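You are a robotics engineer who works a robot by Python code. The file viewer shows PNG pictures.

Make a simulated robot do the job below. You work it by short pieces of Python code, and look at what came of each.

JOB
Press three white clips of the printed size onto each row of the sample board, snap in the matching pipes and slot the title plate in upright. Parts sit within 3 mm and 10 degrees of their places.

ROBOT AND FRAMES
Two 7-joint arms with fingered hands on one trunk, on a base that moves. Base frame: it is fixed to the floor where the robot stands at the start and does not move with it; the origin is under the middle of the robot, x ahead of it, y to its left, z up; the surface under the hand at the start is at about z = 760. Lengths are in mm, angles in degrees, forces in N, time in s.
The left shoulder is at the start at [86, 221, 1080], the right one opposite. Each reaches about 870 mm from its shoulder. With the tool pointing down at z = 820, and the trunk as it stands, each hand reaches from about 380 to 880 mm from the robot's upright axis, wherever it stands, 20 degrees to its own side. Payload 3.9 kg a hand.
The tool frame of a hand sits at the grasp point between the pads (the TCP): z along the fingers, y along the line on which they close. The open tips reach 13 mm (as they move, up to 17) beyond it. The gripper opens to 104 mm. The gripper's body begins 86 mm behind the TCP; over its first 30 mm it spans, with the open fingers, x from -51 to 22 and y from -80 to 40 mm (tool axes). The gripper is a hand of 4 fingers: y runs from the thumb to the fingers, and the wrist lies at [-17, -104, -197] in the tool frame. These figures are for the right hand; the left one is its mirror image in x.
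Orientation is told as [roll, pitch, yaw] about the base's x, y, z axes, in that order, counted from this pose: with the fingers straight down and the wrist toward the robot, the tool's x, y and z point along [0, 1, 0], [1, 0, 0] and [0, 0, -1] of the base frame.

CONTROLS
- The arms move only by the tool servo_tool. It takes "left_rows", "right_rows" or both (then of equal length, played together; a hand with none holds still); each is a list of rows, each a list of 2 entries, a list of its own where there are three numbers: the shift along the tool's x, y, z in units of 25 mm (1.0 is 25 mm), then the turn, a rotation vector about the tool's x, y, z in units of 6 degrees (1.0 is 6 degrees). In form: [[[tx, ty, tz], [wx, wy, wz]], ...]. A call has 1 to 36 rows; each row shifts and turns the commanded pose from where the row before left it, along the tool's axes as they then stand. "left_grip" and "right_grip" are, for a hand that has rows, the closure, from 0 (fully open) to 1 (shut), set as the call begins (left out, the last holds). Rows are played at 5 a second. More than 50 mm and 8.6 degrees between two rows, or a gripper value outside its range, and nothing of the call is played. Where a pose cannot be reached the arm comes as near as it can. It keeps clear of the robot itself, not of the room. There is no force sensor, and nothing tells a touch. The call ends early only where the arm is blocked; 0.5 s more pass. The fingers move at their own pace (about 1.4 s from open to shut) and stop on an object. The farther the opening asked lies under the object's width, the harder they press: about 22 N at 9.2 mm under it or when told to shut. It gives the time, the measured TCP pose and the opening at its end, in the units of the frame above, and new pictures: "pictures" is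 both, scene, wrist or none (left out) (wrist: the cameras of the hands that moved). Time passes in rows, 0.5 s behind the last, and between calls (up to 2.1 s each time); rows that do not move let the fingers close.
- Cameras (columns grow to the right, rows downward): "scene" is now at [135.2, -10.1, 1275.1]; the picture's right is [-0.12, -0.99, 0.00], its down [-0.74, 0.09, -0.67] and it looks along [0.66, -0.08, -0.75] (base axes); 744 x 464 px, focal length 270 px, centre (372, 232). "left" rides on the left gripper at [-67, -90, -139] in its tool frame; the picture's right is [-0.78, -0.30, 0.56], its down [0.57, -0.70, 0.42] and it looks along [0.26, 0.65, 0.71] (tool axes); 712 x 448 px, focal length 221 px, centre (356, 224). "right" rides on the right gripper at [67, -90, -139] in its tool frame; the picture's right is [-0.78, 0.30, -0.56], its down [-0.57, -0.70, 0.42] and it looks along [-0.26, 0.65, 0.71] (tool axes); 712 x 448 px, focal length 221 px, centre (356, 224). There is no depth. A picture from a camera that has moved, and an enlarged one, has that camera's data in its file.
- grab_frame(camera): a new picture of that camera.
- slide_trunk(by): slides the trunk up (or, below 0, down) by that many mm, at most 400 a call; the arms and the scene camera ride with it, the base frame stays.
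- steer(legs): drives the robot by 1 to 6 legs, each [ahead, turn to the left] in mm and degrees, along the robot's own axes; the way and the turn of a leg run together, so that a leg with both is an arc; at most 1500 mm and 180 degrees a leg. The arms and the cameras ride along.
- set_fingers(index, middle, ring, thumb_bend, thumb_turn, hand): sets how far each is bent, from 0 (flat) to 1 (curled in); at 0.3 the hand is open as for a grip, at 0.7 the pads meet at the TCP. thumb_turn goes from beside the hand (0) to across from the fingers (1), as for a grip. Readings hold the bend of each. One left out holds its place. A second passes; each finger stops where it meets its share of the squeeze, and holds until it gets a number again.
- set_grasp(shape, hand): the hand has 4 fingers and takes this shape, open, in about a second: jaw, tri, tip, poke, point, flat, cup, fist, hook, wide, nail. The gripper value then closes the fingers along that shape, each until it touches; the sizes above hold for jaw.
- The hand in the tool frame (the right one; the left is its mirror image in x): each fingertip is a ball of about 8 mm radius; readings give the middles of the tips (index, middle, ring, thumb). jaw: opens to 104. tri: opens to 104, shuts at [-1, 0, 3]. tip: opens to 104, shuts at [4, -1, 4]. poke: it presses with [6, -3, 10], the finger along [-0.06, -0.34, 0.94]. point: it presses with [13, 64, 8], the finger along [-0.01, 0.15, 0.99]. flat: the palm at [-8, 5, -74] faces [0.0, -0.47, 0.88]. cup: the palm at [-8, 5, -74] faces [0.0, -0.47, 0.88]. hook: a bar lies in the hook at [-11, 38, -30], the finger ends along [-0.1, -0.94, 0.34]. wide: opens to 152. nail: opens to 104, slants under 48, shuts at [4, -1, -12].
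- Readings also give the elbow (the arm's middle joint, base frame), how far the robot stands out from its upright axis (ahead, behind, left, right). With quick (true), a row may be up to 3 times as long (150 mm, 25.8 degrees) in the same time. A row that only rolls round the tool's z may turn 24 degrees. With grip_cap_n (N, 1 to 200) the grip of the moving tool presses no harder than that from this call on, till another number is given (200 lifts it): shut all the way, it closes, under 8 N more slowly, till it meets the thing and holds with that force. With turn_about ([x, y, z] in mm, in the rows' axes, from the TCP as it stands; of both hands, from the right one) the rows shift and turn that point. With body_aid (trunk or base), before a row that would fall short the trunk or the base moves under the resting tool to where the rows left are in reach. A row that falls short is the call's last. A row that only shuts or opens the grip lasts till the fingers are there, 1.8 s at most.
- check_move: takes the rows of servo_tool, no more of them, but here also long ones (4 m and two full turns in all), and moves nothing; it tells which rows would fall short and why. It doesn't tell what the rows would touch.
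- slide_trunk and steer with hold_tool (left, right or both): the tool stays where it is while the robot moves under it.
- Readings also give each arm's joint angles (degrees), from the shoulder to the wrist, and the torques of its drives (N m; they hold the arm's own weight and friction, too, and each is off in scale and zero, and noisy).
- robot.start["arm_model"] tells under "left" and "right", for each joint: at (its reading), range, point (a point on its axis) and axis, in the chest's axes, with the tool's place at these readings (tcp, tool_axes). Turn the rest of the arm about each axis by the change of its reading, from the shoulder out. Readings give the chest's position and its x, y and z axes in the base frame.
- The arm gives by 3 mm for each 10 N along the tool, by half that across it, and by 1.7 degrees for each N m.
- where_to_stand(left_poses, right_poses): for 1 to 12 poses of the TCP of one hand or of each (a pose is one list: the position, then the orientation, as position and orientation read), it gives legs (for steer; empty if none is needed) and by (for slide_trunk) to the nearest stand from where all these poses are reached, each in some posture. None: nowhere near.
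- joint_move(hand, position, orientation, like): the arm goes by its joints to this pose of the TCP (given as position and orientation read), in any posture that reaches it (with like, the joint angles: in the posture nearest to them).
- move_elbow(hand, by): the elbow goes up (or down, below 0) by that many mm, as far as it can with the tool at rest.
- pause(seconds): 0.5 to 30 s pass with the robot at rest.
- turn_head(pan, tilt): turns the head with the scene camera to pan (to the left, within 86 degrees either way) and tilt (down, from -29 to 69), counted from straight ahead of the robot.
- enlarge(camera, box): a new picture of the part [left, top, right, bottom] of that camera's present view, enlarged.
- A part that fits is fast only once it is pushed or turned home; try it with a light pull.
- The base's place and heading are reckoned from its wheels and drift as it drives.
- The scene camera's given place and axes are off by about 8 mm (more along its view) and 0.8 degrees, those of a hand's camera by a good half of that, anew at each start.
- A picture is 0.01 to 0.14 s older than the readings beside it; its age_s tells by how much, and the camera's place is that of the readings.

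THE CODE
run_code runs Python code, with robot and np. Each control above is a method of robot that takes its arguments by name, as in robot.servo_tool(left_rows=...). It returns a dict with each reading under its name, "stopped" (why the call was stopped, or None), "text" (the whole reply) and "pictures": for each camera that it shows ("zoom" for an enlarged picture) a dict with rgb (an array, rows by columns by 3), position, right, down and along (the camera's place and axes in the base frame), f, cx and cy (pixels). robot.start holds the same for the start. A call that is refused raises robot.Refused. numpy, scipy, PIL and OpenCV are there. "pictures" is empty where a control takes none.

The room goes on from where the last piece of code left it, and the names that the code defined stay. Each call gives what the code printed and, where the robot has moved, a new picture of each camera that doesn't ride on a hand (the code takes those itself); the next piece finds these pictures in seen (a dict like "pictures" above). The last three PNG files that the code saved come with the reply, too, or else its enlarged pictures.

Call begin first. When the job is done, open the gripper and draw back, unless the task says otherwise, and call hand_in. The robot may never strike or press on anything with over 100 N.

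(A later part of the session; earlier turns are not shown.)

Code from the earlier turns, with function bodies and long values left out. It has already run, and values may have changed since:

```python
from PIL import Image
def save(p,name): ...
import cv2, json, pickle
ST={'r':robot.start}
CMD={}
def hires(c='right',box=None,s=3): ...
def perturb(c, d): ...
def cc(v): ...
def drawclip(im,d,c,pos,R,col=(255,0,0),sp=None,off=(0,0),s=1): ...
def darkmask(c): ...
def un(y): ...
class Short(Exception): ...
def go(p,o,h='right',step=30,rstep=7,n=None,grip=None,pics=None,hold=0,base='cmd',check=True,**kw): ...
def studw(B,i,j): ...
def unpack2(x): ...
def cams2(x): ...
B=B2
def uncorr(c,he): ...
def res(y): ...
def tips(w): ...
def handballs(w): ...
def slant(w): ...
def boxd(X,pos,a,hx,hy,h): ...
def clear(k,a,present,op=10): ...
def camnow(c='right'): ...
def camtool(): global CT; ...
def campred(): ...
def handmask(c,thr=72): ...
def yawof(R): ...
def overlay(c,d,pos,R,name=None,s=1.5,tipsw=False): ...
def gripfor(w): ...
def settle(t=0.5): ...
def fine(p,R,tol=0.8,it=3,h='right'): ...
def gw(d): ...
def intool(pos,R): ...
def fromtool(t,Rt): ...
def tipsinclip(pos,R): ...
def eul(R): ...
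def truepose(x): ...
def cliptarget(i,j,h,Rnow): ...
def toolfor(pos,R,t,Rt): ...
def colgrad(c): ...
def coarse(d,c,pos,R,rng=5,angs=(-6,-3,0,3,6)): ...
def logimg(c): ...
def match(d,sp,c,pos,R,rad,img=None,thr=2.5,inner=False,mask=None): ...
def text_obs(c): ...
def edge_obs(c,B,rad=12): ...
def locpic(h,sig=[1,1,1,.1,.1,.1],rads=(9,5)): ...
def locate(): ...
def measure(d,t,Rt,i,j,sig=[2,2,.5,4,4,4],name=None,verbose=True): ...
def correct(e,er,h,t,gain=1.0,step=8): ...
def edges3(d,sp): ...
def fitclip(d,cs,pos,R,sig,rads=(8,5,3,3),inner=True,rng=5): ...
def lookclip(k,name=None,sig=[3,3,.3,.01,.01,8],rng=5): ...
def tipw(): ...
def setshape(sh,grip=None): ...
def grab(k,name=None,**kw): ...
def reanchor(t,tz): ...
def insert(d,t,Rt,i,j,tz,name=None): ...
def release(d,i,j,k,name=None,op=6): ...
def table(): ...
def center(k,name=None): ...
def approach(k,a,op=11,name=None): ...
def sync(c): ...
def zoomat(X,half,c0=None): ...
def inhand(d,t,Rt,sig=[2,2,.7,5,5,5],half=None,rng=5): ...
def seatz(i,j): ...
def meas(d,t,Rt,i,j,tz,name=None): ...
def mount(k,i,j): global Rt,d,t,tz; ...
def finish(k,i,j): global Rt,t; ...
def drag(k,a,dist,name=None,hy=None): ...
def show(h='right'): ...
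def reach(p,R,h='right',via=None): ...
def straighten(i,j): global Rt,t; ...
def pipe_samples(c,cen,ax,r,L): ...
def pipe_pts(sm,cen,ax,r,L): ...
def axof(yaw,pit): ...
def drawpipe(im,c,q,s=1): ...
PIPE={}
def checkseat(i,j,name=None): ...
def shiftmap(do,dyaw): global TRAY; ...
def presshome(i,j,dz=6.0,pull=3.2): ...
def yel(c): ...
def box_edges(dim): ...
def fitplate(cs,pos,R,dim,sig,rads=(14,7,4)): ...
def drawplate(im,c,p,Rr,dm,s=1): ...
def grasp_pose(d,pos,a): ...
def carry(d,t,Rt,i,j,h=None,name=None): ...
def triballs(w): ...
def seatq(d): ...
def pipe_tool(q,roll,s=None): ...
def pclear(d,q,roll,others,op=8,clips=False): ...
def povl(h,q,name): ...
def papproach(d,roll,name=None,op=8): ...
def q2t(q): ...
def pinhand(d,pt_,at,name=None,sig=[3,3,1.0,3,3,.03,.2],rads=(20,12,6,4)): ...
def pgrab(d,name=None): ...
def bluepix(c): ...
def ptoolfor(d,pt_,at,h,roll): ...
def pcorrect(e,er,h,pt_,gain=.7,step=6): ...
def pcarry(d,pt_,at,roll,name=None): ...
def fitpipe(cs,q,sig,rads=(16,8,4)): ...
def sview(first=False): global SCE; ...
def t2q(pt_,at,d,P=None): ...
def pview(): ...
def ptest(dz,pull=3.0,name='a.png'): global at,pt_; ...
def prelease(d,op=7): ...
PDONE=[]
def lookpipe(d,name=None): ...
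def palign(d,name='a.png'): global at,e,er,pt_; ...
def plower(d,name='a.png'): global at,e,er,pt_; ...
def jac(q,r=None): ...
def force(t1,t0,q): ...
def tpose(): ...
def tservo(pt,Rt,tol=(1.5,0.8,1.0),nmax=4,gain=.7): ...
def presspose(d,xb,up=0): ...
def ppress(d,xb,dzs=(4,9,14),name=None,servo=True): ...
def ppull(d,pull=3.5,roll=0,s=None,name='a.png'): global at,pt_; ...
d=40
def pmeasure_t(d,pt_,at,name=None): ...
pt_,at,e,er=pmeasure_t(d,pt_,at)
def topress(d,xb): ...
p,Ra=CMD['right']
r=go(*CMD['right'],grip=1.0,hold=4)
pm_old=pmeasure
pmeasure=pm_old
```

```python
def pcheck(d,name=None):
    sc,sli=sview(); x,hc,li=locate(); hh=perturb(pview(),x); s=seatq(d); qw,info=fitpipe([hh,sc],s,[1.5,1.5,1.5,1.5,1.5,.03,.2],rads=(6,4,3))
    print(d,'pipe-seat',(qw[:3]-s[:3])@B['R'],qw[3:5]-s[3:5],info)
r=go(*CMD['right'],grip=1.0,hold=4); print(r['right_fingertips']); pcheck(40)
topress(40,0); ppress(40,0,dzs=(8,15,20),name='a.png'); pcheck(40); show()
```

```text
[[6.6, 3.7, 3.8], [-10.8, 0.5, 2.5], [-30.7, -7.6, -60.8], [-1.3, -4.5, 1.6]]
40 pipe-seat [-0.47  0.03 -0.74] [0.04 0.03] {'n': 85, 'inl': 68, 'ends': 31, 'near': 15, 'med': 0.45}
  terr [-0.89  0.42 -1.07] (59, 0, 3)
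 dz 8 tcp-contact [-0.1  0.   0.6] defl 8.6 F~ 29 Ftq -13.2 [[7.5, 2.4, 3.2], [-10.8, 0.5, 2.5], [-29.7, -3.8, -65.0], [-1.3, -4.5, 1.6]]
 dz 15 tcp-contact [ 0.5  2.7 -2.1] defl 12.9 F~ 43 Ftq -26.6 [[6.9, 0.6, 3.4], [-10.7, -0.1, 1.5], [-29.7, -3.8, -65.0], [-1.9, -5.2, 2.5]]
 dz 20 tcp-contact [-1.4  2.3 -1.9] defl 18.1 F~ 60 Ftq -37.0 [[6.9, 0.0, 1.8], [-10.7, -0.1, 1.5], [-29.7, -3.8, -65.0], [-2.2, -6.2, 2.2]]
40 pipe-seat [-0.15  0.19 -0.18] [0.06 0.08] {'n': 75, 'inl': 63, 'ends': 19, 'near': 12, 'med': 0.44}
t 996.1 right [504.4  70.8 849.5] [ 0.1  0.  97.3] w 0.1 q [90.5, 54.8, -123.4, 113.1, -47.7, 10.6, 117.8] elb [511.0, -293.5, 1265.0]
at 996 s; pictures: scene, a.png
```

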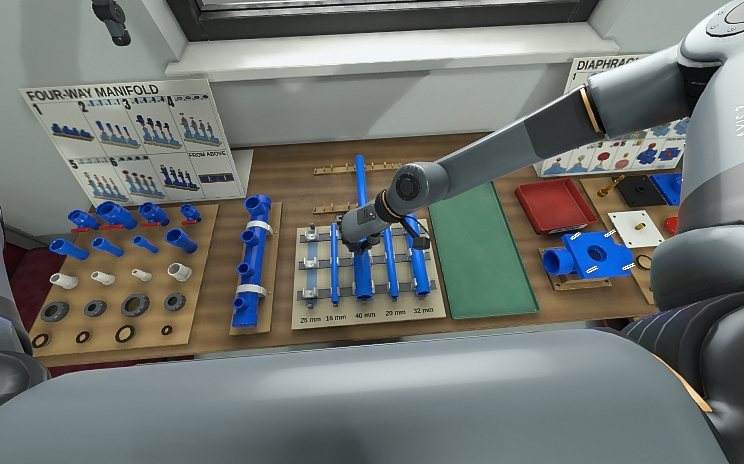

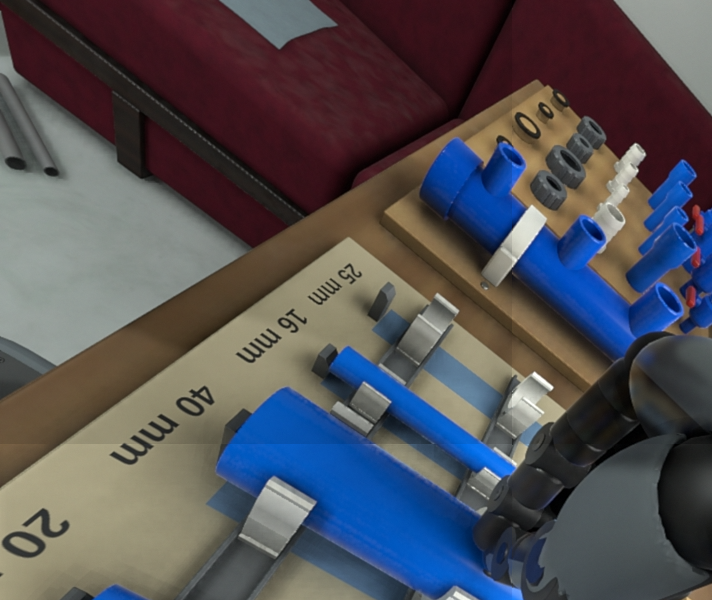

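```python
def ppull(d,defl=2.0,roll=0,s=None,name='a.png'):
    global pt_,at
    q=seatq(d); pg,Rg=pipe_tool(q,roll,s); up=d/2+20
    p,Ra=CMD['right']; go([p[0],p[1],max(p[2],pg[2]+up+5)],Ra,grip=gripfor(d-2+8),step=10,hold=1)
    go(pg+[0,0,up+5],Rg,step=20); go(pg+[0,0,up],Rg,hold=3); tservo(pg+[0,0,up],Rg,tol=(2.5,1,1.5),nmax=3)
    go(CMD['right'][0]-[0,0,up],Rg,step=7,hold=3); P_=tservo(pg,Rg,tol=(2.5,0.8,1.2),nmax=3); off=CMD['right'][0]-P_[0]; t0=ST['r']['right_joint torques']; print('free',off,t0)
    r=go(*CMD['right'],grip=1.0,hold=4); P_,li=tpose(); pt_,at=P_[1].T@(q[:3]-P_[0]),P_[1].T@axof(q[3],q[4])
    p,Ra=CMD['right']; ok=False
    for k in range(6):
        if k: r=go(p+[0,0,k*1.0],Ra,n=1,hold=3)
        pt_,at,e2,er2=pmeasure_t(d,pt_,at,name); P_,li=tpose(); df=(CMD['right'][0]-P_[0]-off)[2]
        print('   k',k,'defl',round(df,1),'Ftq',round(force(r['right_joint torques'][:4],t0[:4],r['right_joint angles'])[1],1))
        if e2[2]>1.2: break
        if df>=defl and k>=2: ok=True; break
    go(p,Ra,step=2,hold=2)
    go(p,Ra,grip=gripfor(d-2+7),hold=3); go(p+[0,0,d/2+25],Ra,step=8)
    return ok
print(ppull(40)); show()
```

```text
terr [-1.22  4.93  0.85] (60, 0, 6)
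  terr [-2.35  1.48 -1.98] (56, 0, 6)
  terr [ 2.   -0.31  0.95] (54, 0, 7)
  terr [0.   0.82 1.65] (41, 0, 5)
  terr [0.02 0.82 1.55] (41, 0, 5)
  terr [ 0.08 -1.65 -0.5 ] (40, 0, 5)
free [-2.89  3.66  0.95] [14.22, 3.73, 5.4, 2.46, 0.29, -0.26, -0.01]
pipe-seat [0.04 0.04 0.26] yaw,pitch [ 0.09 -0.05] t [-38.46  -1.52   2.97] [89, 71, 34, 18, 0.57] (39, 0, 5) (60, 0, 10) cmd-true [-2.69  4.77  0.52] [15.37, 2.55, 6.12]
   k 0 defl -0.4 Ftq 2.4
pipe-seat [0.04 0.04 0.26] yaw,pitch [ 0.1  -0.08] t [-38.45  -1.64   3.11] [88, 69, 34, 18, 0.52] (39, 0, 5) (61, 0, 10) cmd-true [-2.7   4.64  1.37] [15.73, 2.74, 7.27]
   k 1 defl 0.4 Ftq 5.0
pipe-seat [0.02 0.03 0.27] yaw,pitch [ 0.09 -0.05] t [-38.41  -1.72   3.32] [88, 69, 33, 17, 0.51] (39, 0, 5) (60, 0, 10) cmd-true [-2.7   4.57  2.12] [16.28, 3.27, 8.08]
   k 2 defl 1.2 Ftq 7.7
pipe-seat [-0.02  0.03  0.22] yaw,pitch [ 0.07 -0.03] t [-38.38  -1.75   3.59] [89, 70, 33, 17, 0.53] (40, 0, 5) (60, 0, 10) cmd-true [-2.69  4.55  2.9 ] [17.07, 3.62, 8.89]
   k 3 defl 1.9 Ftq 10.5
pipe-seat [-0.39  0.91  3.37] yaw,pitch [ 0.03 -1.71] t [-38.29  -1.83   4.14] [94, 67, 30, 13, 0.62] (36, 0, 5) (60, 0, 10) cmd-true [-2.29  3.63  0.24] [14.42, 3.21, 6.61]
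   k 4 defl -0.7 Ftq 2.7
False
t 1014.0 right [464.5  70.3 857.2] [ 0.2  0.  97.3] w 45.3 q [97.5, 52.5, -130.8, 120.2, -47.1, 2.8, 121.0] elb [517.4, -275.8, 1292.5]
at 1014 s; pictures: scene, a.png
```

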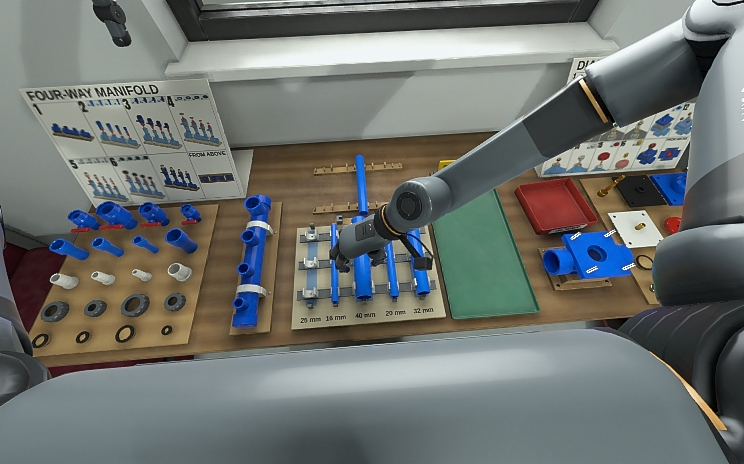

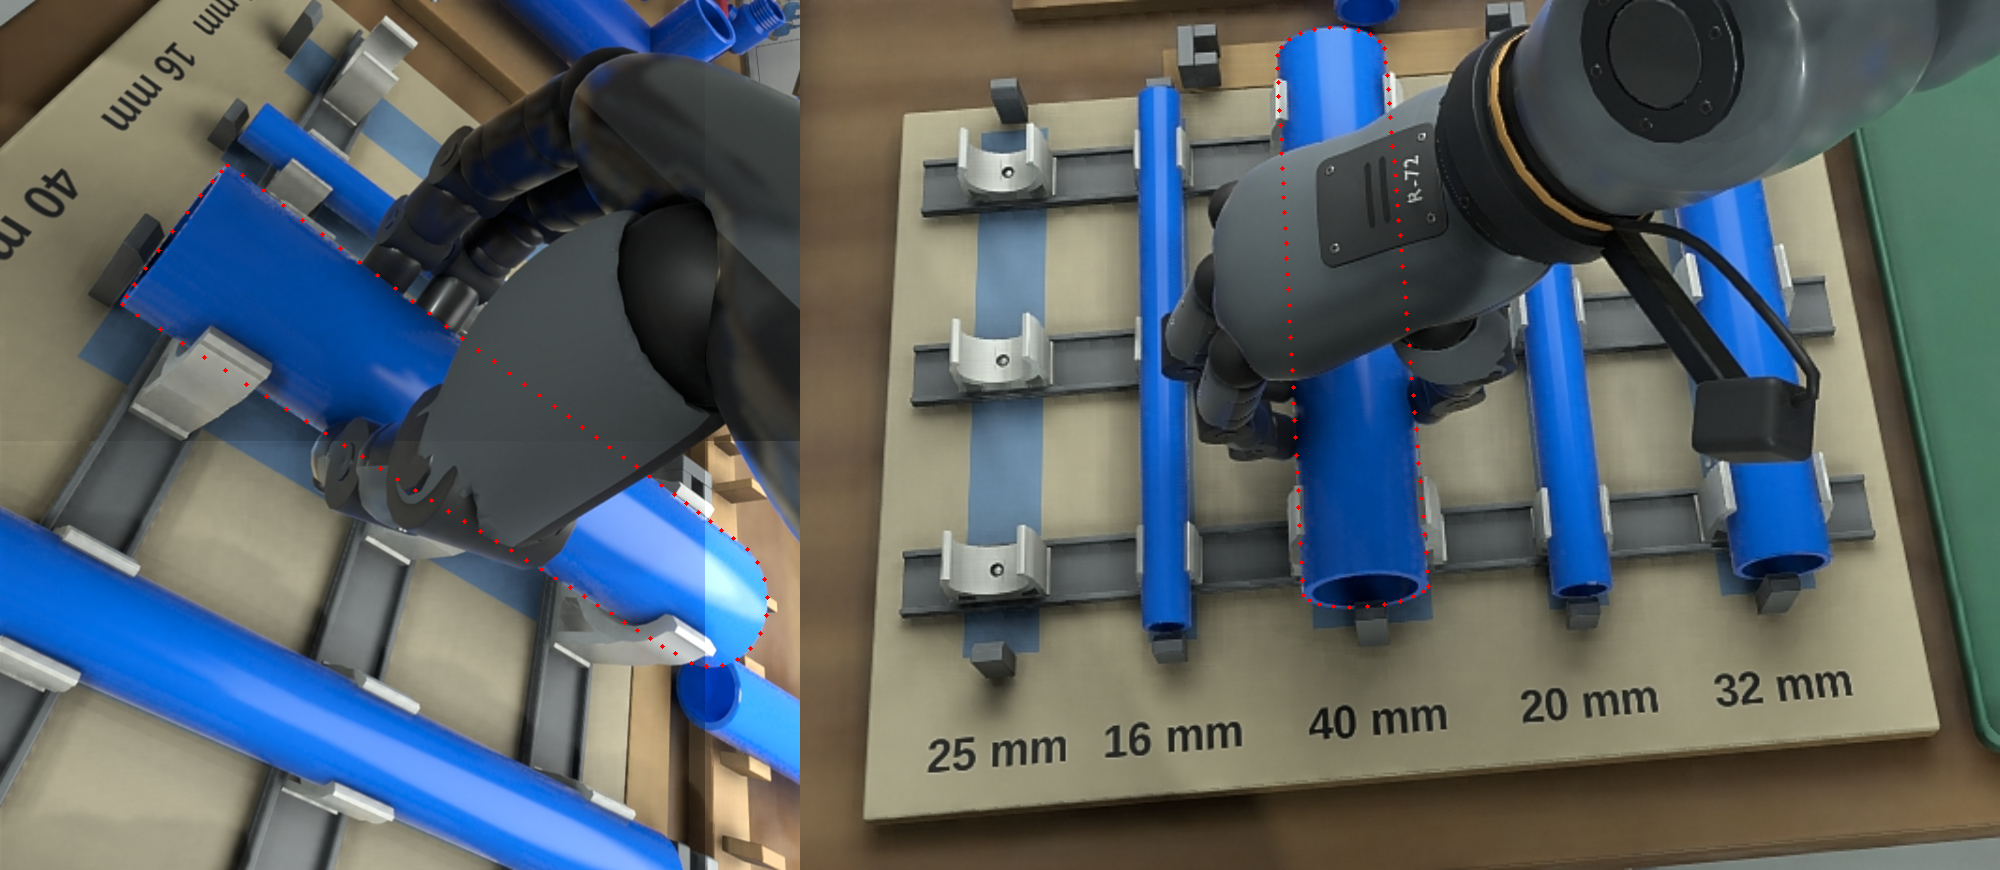

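```python
r=go(*CMD['right'],grip=1.0,hold=4); print(r['right_fingertips']); pcheck(40)
for xb in (0,75,-75):
    pt,Rt=presspose(40,xb,14); print(xb,reach(pt,Rt))
    topress(40,xb); ppress(40,xb,dzs=(8,16)); show()
    go(CMD['right'][0]+[0,0,8],CMD['right'][1])
pcheck(40); save(hires('right',[100,0,556,400],2),'a.png')
```

```text
[[6.7, 5.3, 3.5], [-10.8, 1.1, 1.9], [-30.3, -6.4, -62.9], [-0.8, -1.6, 1.7]]
40 pipe-seat [-0.3   0.09 -0.81] [-0.02  0.05] {'n': 85, 'inl': 75, 'ends': 31, 'near': 16, 'med': 0.33}
0 every row is in reach
  terr [ 1.17  1.86 -1.56] (59, 0, 3)
  terr [ 0.18 -1.43 -0.8 ] (59, 0, 3)
  terr [-0.47 -0.44  0.15] (58, 0, 3)
 dz 8 tcp-contact [ 1.6 -0.1 -2.5] defl 5.5 F~ 18 Ftq -18.4 [[6.8, 3.6, 2.9], [-10.8, 1.1, 1.9], [-30.0, -4.1, -63.7], [-1.5, -3.0, 2.3]]
 dz 16 tcp-contact [ 1.8  1.5 -3.2] defl 12.8 F~ 43 Ftq -33.8 [[7.3, 3.0, 3.6], [-10.8, 1.1, 1.9], [-30.0, -4.1, -63.7], [-0.7, -3.8, 1.9]]
t 1025.6 right [505.2  72.1 847.2] [ 0.  -0.1 97.3] w 0.3 q [90.9, 54.6, -123.6, 113.1, -46.8, 10.6, 117.2] elb [513.5, -294.3, 1265.9]
75 every row is in reach
  terr [-1.76  1.38 -1.14] (57, 0, 0)
  terr [-0.24  0.23 -0.8 ] (55, 0, 0)
 dz 8 tcp-contact [-0.3  3.1 -0.8] defl 7.2 F~ 24 Ftq -11.9 [[6.8, 4.2, 2.9], [-10.8, 1.1, 1.9], [-30.0, -4.1, -63.7], [-1.8, -2.8, 2.1]]
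 dz 16 tcp-contact [-0.4  3.7 -1.1] defl 14.9 F~ 50 Ftq -26.4 [[7.2, 3.3, 3.3], [-10.8, 1.1, 1.9], [-30.0, -4.1, -63.7], [-1.8, -2.8, 2.1]]
t 1034.3 right [578.5  81.1 849.6] [ 0.   0.  97.4] w 0.3 q [85.5, 52.8, -115.2, 99.9, -40.0, 21.4, 108.8] elb [516.6, -290.2, 1240.1]
-75 every row is in reach
  terr [-1.44 -0.44  1.41] (38, 0, 8)
 dz 8 tcp-contact [ 0.2  1.3 -2.9] defl 5.1 F~ 17 Ftq -16.1 [[6.9, 3.8, 2.8], [-10.8, 1.1, 1.9], [-30.0, -4.1, -63.7], [-1.8, -2.8, 2.1]]
 dz 16 tcp-contact [ 0.9  1.7 -1.7] defl 14.3 F~ 48 Ftq -36.1 [[7.3, 2.2, 3.3], [-10.8, -0.2, 2.1], [-30.0, -4.1, -63.7], [-2.0, -2.8, 2.2]]
t 1043.0 right [431.3  61.  847.2] [ 0.   0.  97.4] w 0.3 q [100.8, 49.1, -136.7, 124.6, -50.5, -4.8, 125.8] elb [520.4, -255.1, 1301.6]
40 pipe-seat [ 0.45  0.23 -0.11] [ 0.03 -0.23] {'n': 88, 'inl': 67, 'ends': 29, 'near': 15, 'med': 0.51}
at 1047 s; pictures: scene, a.png
```

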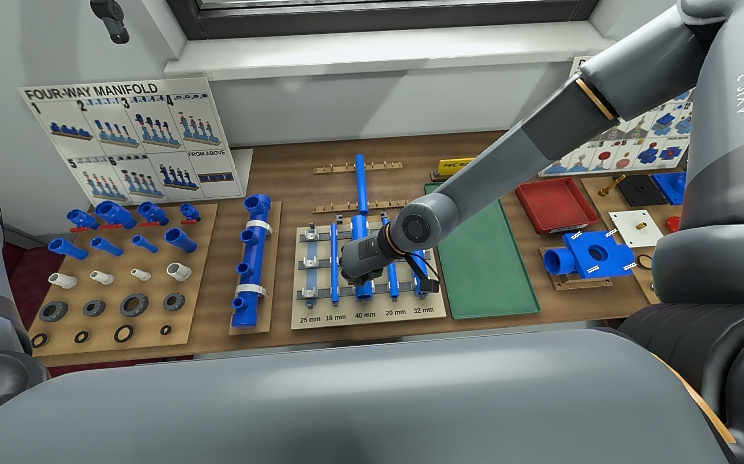

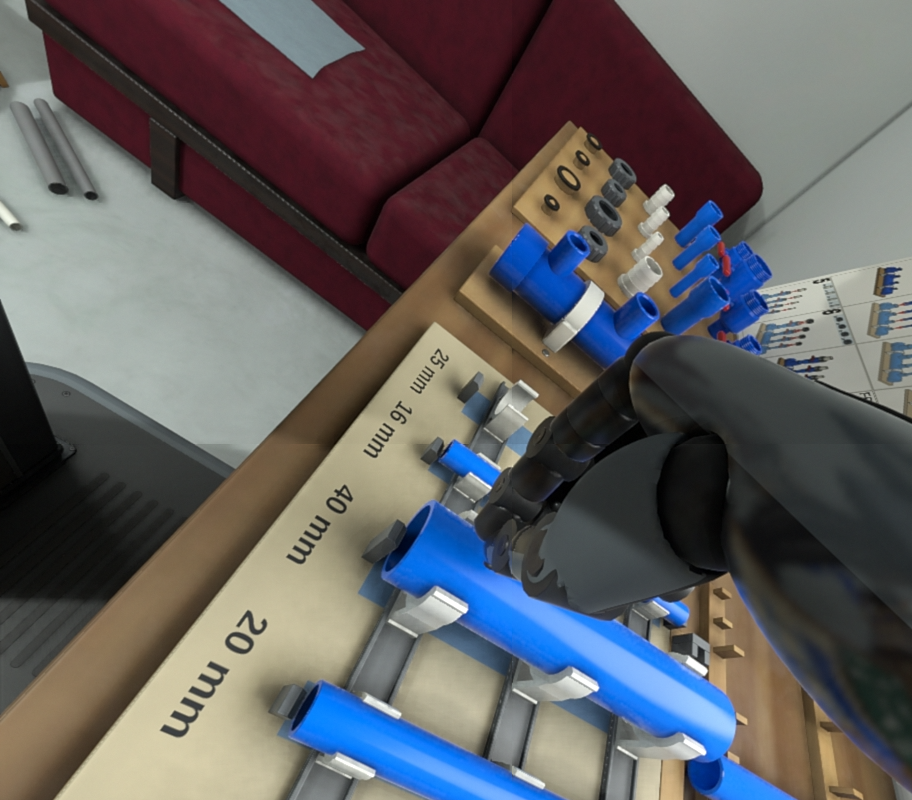

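```python
def ppull(d,roll=0,s=None,name='a.png',cap=4):
    global pt_,at
    q=seatq(d); pg,Rg=pipe_tool(q,roll,s); up=d/2+20
    p,Ra=CMD['right']; go([p[0],p[1],max(p[2],pg[2]+up+5)],Ra,grip=gripfor(d-2+8),step=10,hold=1)
    go(pg+[0,0,up+5],Rg,step=20); go(pg+[0,0,up],Rg,hold=3); tservo(pg+[0,0,up],Rg,tol=(2.5,1,1.5),nmax=3,gain=.55)
    go(CMD['right'][0]-[0,0,up],Rg,step=7,hold=3); P_=tservo(pg,Rg,tol=(2.5,1.0,1.5),nmax=3,gain=.5); off=CMD['right'][0]-P_[0]; t0=ST['r']['right_joint torques']; print('free',off,t0)
    r=go(*CMD['right'],grip=1.0,hold=8,grip_cap_n=cap); print('w',r['right_gripper_width']); P_,li=tpose(); pt_,at=P_[1].T@(q[:3]-P_[0]),P_[1].T@axof(q[3],q[4])
    p,Ra=CMD['right']; ok=False; z0=P_[0][2]
    for k in range(5):
        if k: r=go(p+[0,0,k*0.8],Ra,n=1,hold=3)
        pt_,at,e2,er2=pmeasure_t(d,pt_,at,name); P_,li=tpose(); df=(CMD['right'][0]-P_[0]-off)[2]; F=force(r['right_joint torques'][:4],t0[:4],r['right_joint angles'])[1]
        print('   k',k,'defl',round(df,1),'Ftq',round(F,1),'rise',round(P_[0][2]-z0,1),r['right_gripper_width'])
        if e2[2]>1.0: break
        if k>=1 and (F>4.5 or df>1.7) or k==4: ok=True; break
    go(p,Ra,n=1,hold=1)
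    go(p,Ra,grip=gripfor(d-2+7),hold=4,grip_cap_n=200); go(p+[0,0,d/2+25],Ra,step=8)
    return ok
print(ppull(40)); show()
```

```text
terr [-0.03  3.87 -0.55] (59, 0, 6)
  terr [-0.25  2.32  0.46] (57, 0, 6)
  terr [-1.03  1.23  0.49] (56, 0, 6)
  terr [ 1.22 -1.79 -0.79] (40, 0, 5)
  terr [ 0.76 -1.22 -0.72] (43, 0, 5)
  terr [0.34 0.81 2.25] (43, 0, 4)
free [0.82 2.84 1.45] [14.36, 3.16, 5.29, 2.52, 0.32, -0.25, 0.02]
w 35.7
pipe-seat [-0.27  0.09  0.16] yaw,pitch [-0.03  0.1 ] t [-36.66   0.15   1.03] [91, 72, 33, 17, 0.43] (41, 0, 4) (65, 0, 10) cmd-true [-0.62  2.89  0.34] [14.62, 3.89, 5.09]
   k 0 defl -1.1 Ftq -0.0 rise 0.4 35.7
pipe-seat [-0.36  0.03  0.26] yaw,pitch [-0.02  0.08] t [-36.21  -0.01   1.15] [86, 69, 33, 17, 0.45] (42, 0, 4) (65, 0, 10) cmd-true [-0.95  2.77  0.89] [15.67, 4.25, 6.08]
   k 1 defl -0.6 Ftq 2.9 rise 0.6 36.1
pipe-seat [-0.36  0.06  0.25] yaw,pitch [-0.01  0.09] t [-36.21   0.01   1.18] [85, 67, 33, 17, 0.56] (42, 0, 4) (65, 0, 10) cmd-true [-0.96  2.76  1.67] [15.79, 4.43, 5.99]
   k 2 defl 0.2 Ftq 2.9 rise 0.6 36.1
pipe-seat [-0.4  -0.04  0.44] yaw,pitch [0.03 0.04] t [-35.98   0.3    1.66] [86, 68, 33, 17, 0.44] (43, 0, 4) (67, 0, 10) cmd-true [-1.2   3.16  1.8 ] [16.11, 5.06, 6.11]
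   k 3 defl 0.4 Ftq 3.8 rise 1.3 36.0
pipe-seat [-0.4  -0.02  0.37] yaw,pitch [0.02 0.05] t [-36.11   0.64   2.06] [88, 67, 32, 16, 0.5] (42, 0, 4) (67, 0, 10) cmd-true [-1.11  3.45  2.27] [16.17, 4.6, 5.82]
   k 4 defl 0.8 Ftq 3.6 rise 1.6 36.0
True
t 1067.4 right [469.3  67.5 857.8] [ 0.   0.  97.3] w 44.7 q [97.2, 53.7, -130.4, 120.3, -47.3, 3.8, 120.5] elb [512.8, -280.3, 1291.7]
at 1067 s; pictures: scene, a.png
```

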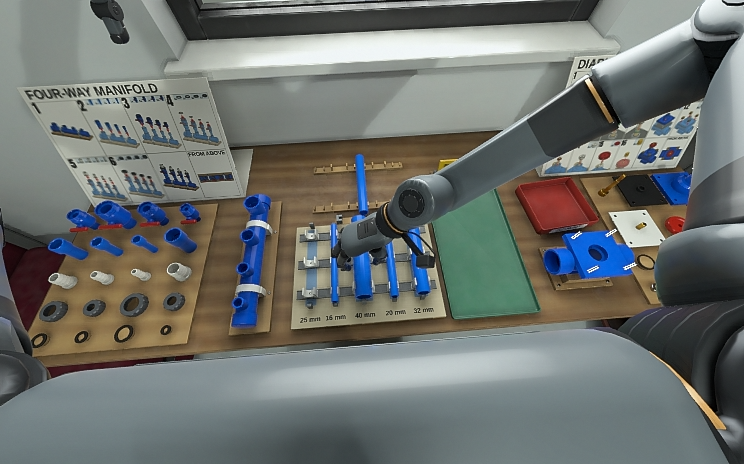

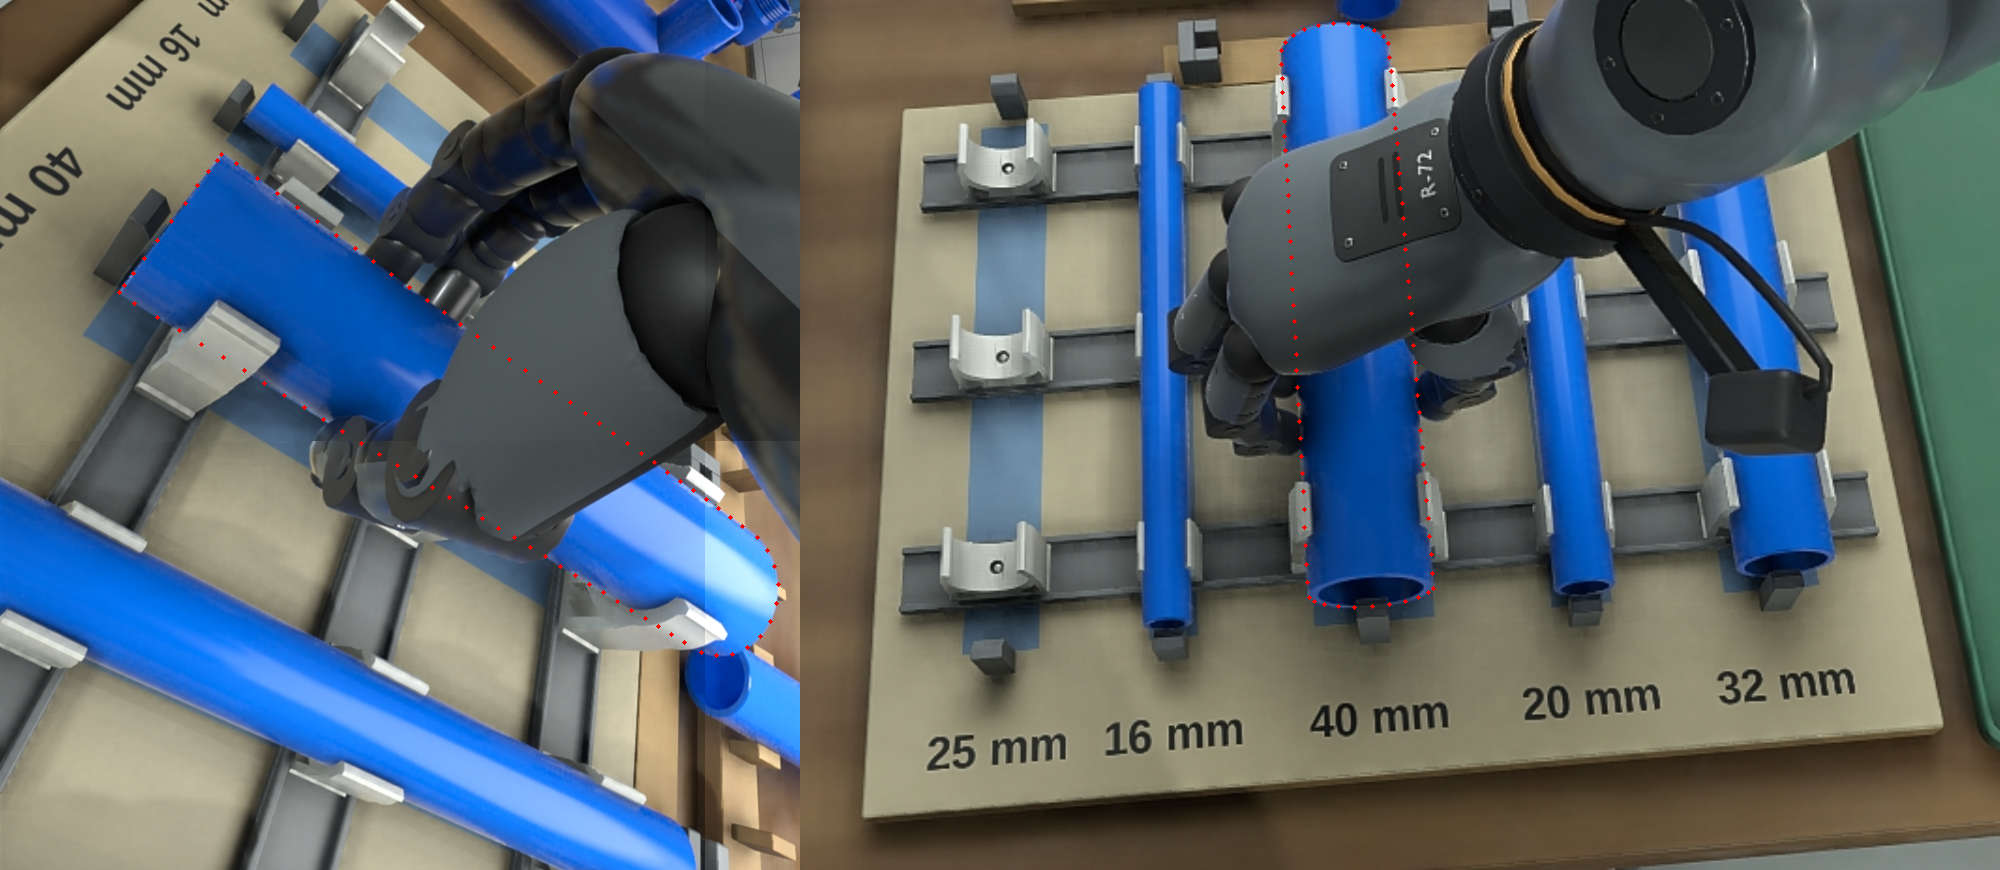

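```python
go([CMD['right'][0][0],CMD['right'][0][1],890],CMD['right'][1]); PIPE.pop(40); PDONE.append(40)
d=25
for roll in (-4,0,4): print(roll, pclear(d,PIPE[d],roll,{}), pclear(d,seatq(d),roll,{k:seatq(k) for k in PDONE},clips=True))
ok=papproach(25,0,'a.png'); print(ok); show()
if ok: pt_,at,info=pgrab(d,'b.png'); show()
```

```text
-4 (11.9, 'floor') (12.4, 'floor')
0 (13.5, 'floor') (12.8, (1, 0))
4 (12.9, 'floor') (11.8, 16)
pipe 25 [740.03  89.61 784.63   7.37   0.03] {'n': 59, 'inl': 55, 'ends': 21, 'near': 10, 'med': 0.27}
  err [-0.32  3.52  2.2 ]
pipe 25 [740.99  88.83 784.62   7.4    0.03] {'n': 60, 'inl': 58, 'ends': 21, 'near': 10, 'med': 0.25}
  err [-0.51  0.8  -0.43]
pipe 25 [739.3   88.28 784.27   7.46  -0.03] {'n': 59, 'inl': 50, 'ends': 20, 'near': 9, 'med': 0.39}
  err [-1.41 -1.19 -0.64] 29.4
True
t 1073.8 right [702.7  85.7 787.6] [ 0.   0.  97.4] w 29.4 q [71.9, 36.3, -105.8, 61.0, -29.9, 38.6, 90.4] elb [522.9, -233.1, 1154.7]
w 17.4 [[7.2, 17.7, 4.4], [-11.1, 18.3, 3.8], [-29.3, -5.8, -62.7], [0.4, -17.2, 3.1]]
closed [-37.    -0.65   3.72] [-1.   -0.01  0.  ] [739.73  90.13 785.52   7.47  -0.23] {'n': 55, 'inl': 49, 'ends': 20, 'near': 9, 'med': 0.2}
lifted [-36.8   -0.51   4.38] [-1.   -0.01  0.  ] [738.79  91.27 822.08   7.29  -0.12] {'n': 62, 'inl': 61, 'ends': 21, 'near': 10, 'med': 0.19} 17.5
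t 1078.0 right [702.3  86.7 826.5] [ 0.   0.  97.9] w 17.5 q [76.3, 40.2, -106.0, 66.6, -31.1, 39.5, 94.0] elb [530.3, -243.9, 1183.3]
at 1078 s; pictures: scene, a.png, b.png
```

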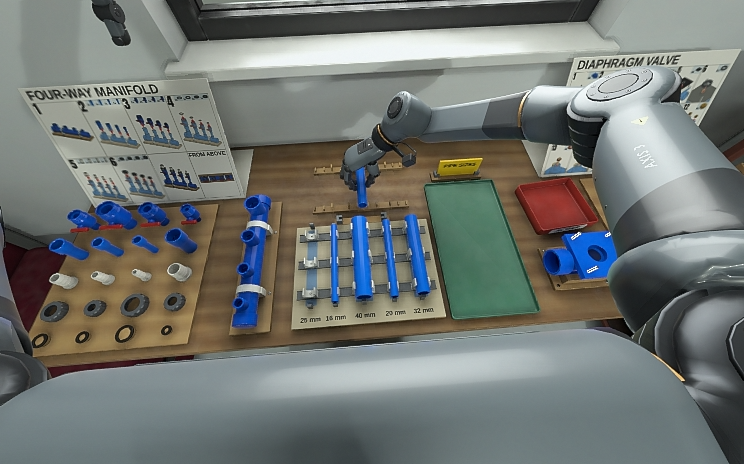

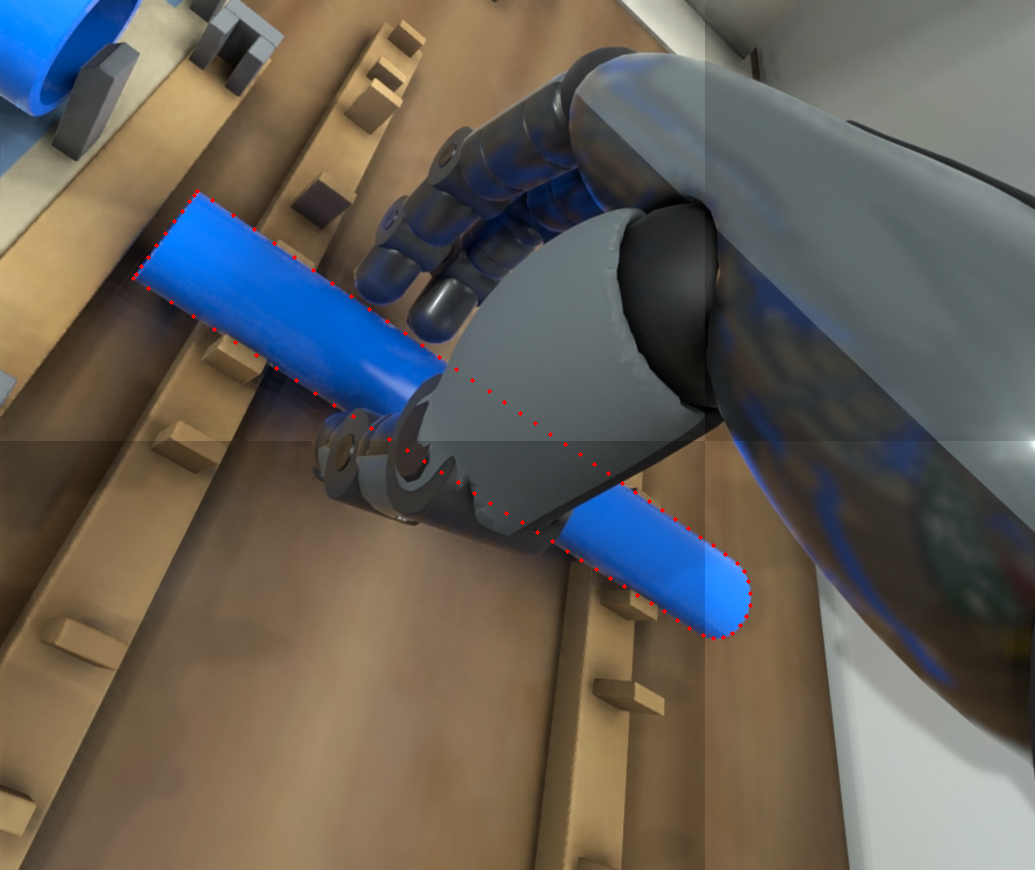

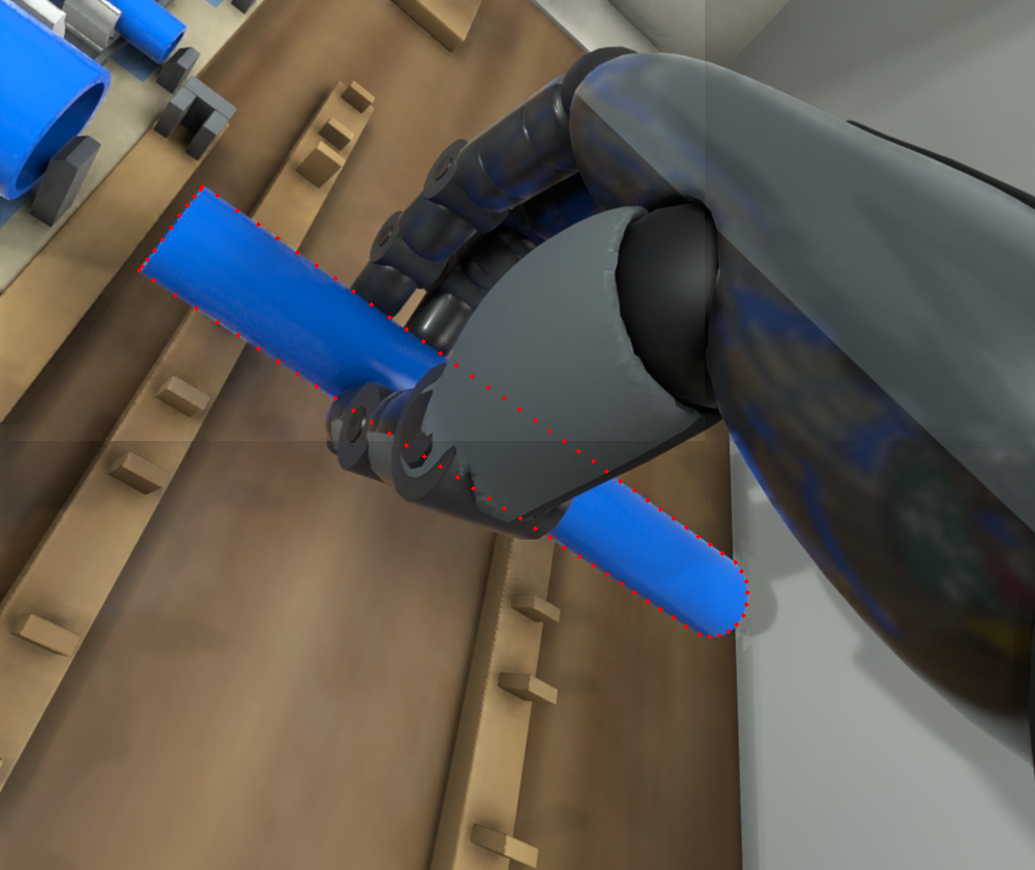

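```python
pt_,at,e,er=pcarry(d,pt_,at,0,'a.png'); show()
```

```text
every row is in reach
t 1083.8 right [453.2 190.8 835.9] [ 0.   0.  98.3] w 17.2 q [101.0, 26.1, -127.0, 105.2, -41.6, -1.2, 134.2] elb [537.4, -144.2, 1278.4]
pipe-seat [ 0.22 -1.89 31.81] yaw,pitch [-0.39 -1.57] t [-36.85  -1.03   5.59] [98, 91, 33, 18, 0.39] [91, 91] (38, 0, 4) (45, 0, 10) cmd-true [-1.43  4.    0.34] [16.08, 5.01, 5.97]
t 1083.8 right [452.5 189.5 833.8] [ 0.1  0.1 98.2] w 17.2 q [101.0, 26.1, -127.0, 105.2, -41.6, -1.2, 134.2] elb [537.4, -144.2, 1278.4]
at 1084 s; pictures: scene, a.png
```

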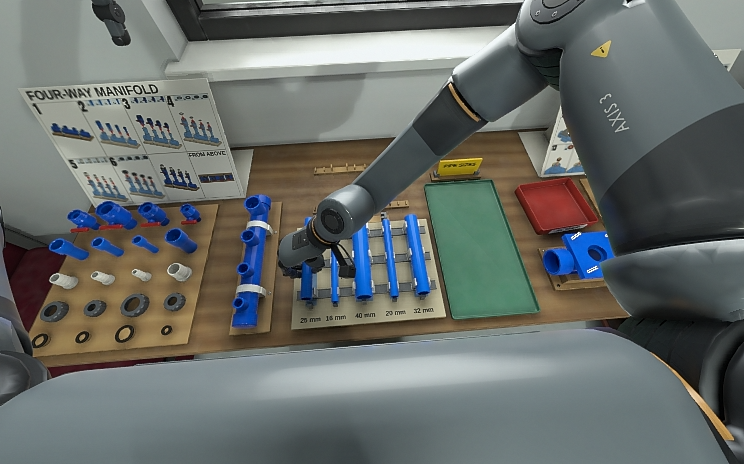

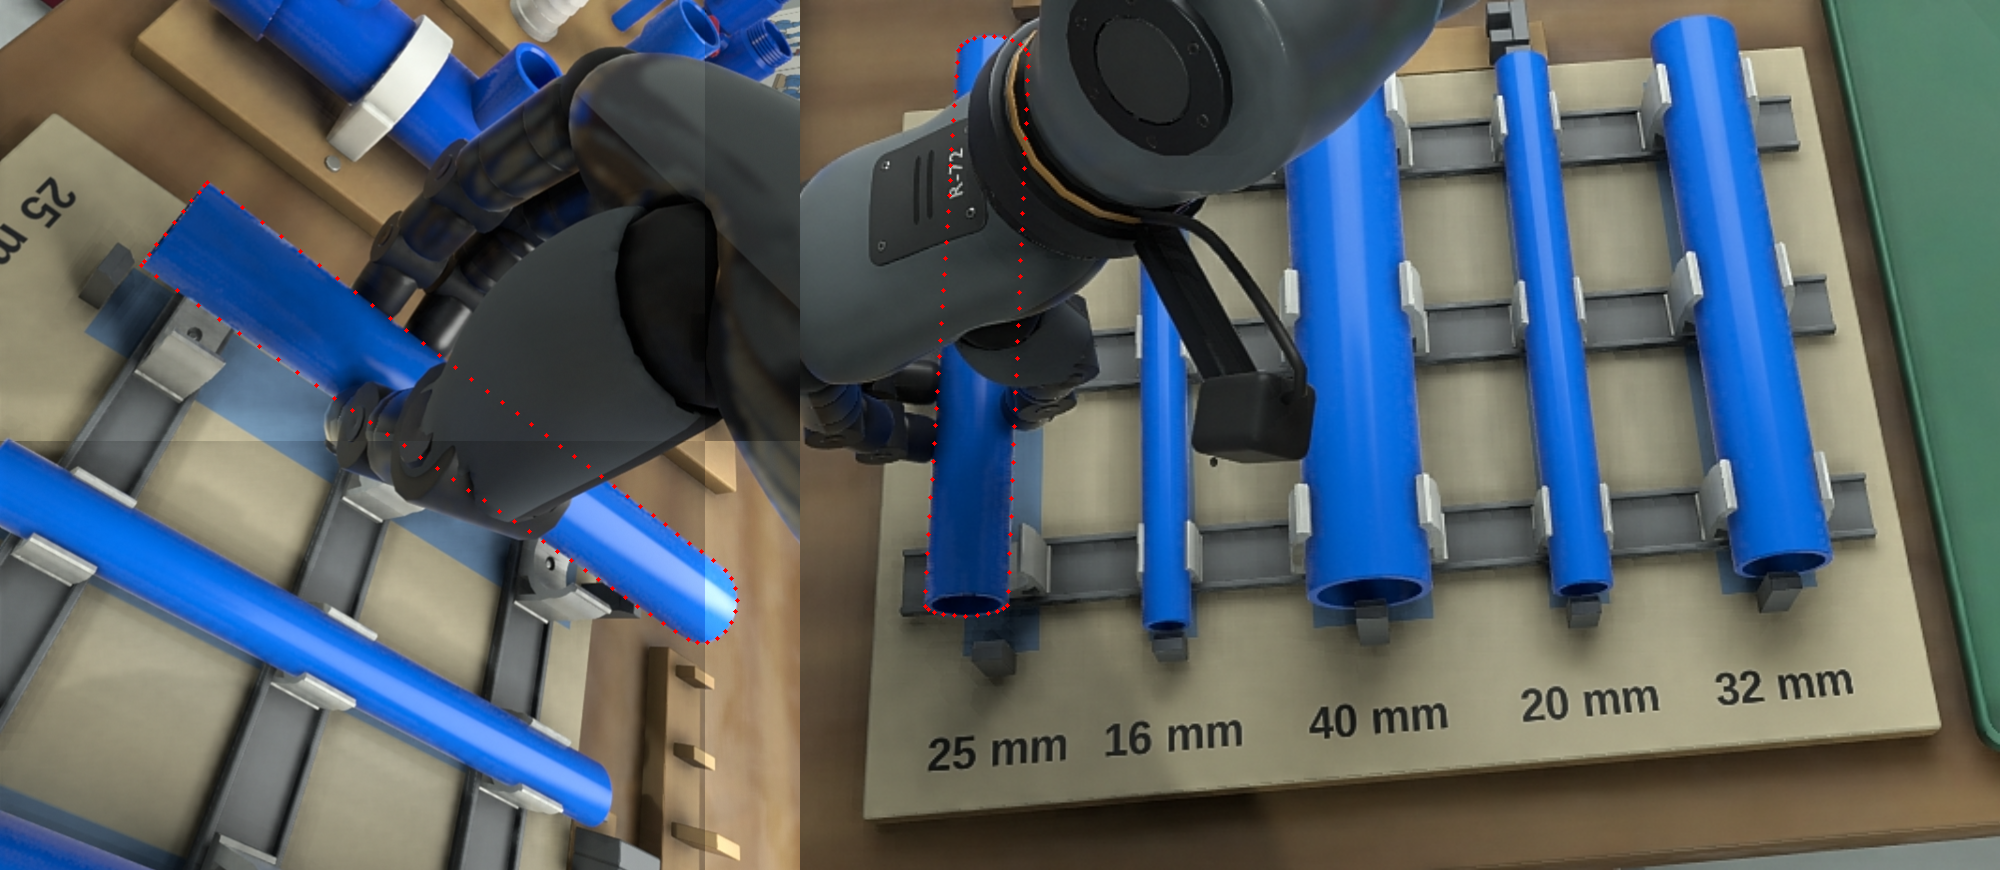

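```python
for h in (29,27,19,12,6,0.7):
    pcorrect(e,er,h,pt_,gain=.7,step=3); pt_,at,e,er=pmeasure_t(d,pt_,at,'a.png')
    if e[2]>h+2.5 or abs(er[1])>2.5 or abs(e[0])>1.8: print('stop'); break
show()
```

```text
pipe-seat [ 0.15 -0.63 29.55] yaw,pitch [-0.33 -0.15] t [-36.82  -1.11   5.55] [99, 90, 36, 20, 0.34] (39, 0, 4) (44, 0, 10) cmd-true [-1.47  3.78  0.09] [15.51, 4.97, 5.91]
pipe-seat [-0.44  0.03 26.85] yaw,pitch [ 0.2  -0.24] t [-36.78  -1.1    5.54] [103, 90, 37, 20, 0.38] (40, 0, 4) (46, 0, 10) cmd-true [-1.05  3.81  0.12] [15.51, 4.75, 5.85]
pipe-seat [ 0.23 -0.26 18.02] yaw,pitch [ 0.2  -0.24] t [-36.98  -1.13   5.6 ] [102, 91, 40, 21, 0.37] (44, 0, 3) (45, 0, 10) cmd-true [-1.25  4.1   0.99] [16.03, 3.98, 5.89]
pipe-seat [ 0.44 -0.37 11.44] yaw,pitch [-0.27  0.15] t [-37.15  -0.99   5.86] [106, 94, 41, 21, 0.43] (42, 0, 3) (42, 0, 10) cmd-true [-1.46  4.3   1.42] [15.73, 4.92, 5.75]
pipe-seat [0.86 0.31 7.07] yaw,pitch [0.15 0.18] t [-37.13  -0.95   5.94] [99, 90, 40, 20, 0.43] (42, 0, 3) (42, 0, 10) cmd-true [-2.16  4.    0.33] [15.07, 4.36, 5.98]
pipe-seat [ 0.2  -0.11  1.19] yaw,pitch [ 0.15 -0.12] t [-37.17  -1.34   5.56] [93, 81, 39, 18, 0.38] (40, 0, 3) (40, 0, 10) cmd-true [-2.04  3.88  0.31] [16.12, 3.98, 5.9]
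t 1090.9 right [452.5 191.2 802.8] [-1.8  0.1 98.7] w 17.2 q [98.3, 21.9, -129.3, 101.8, -41.6, -4.9, 132.8] elb [535.7, -127.8, 1257.8]
at 1091 s; pictures: scene, a.png
```

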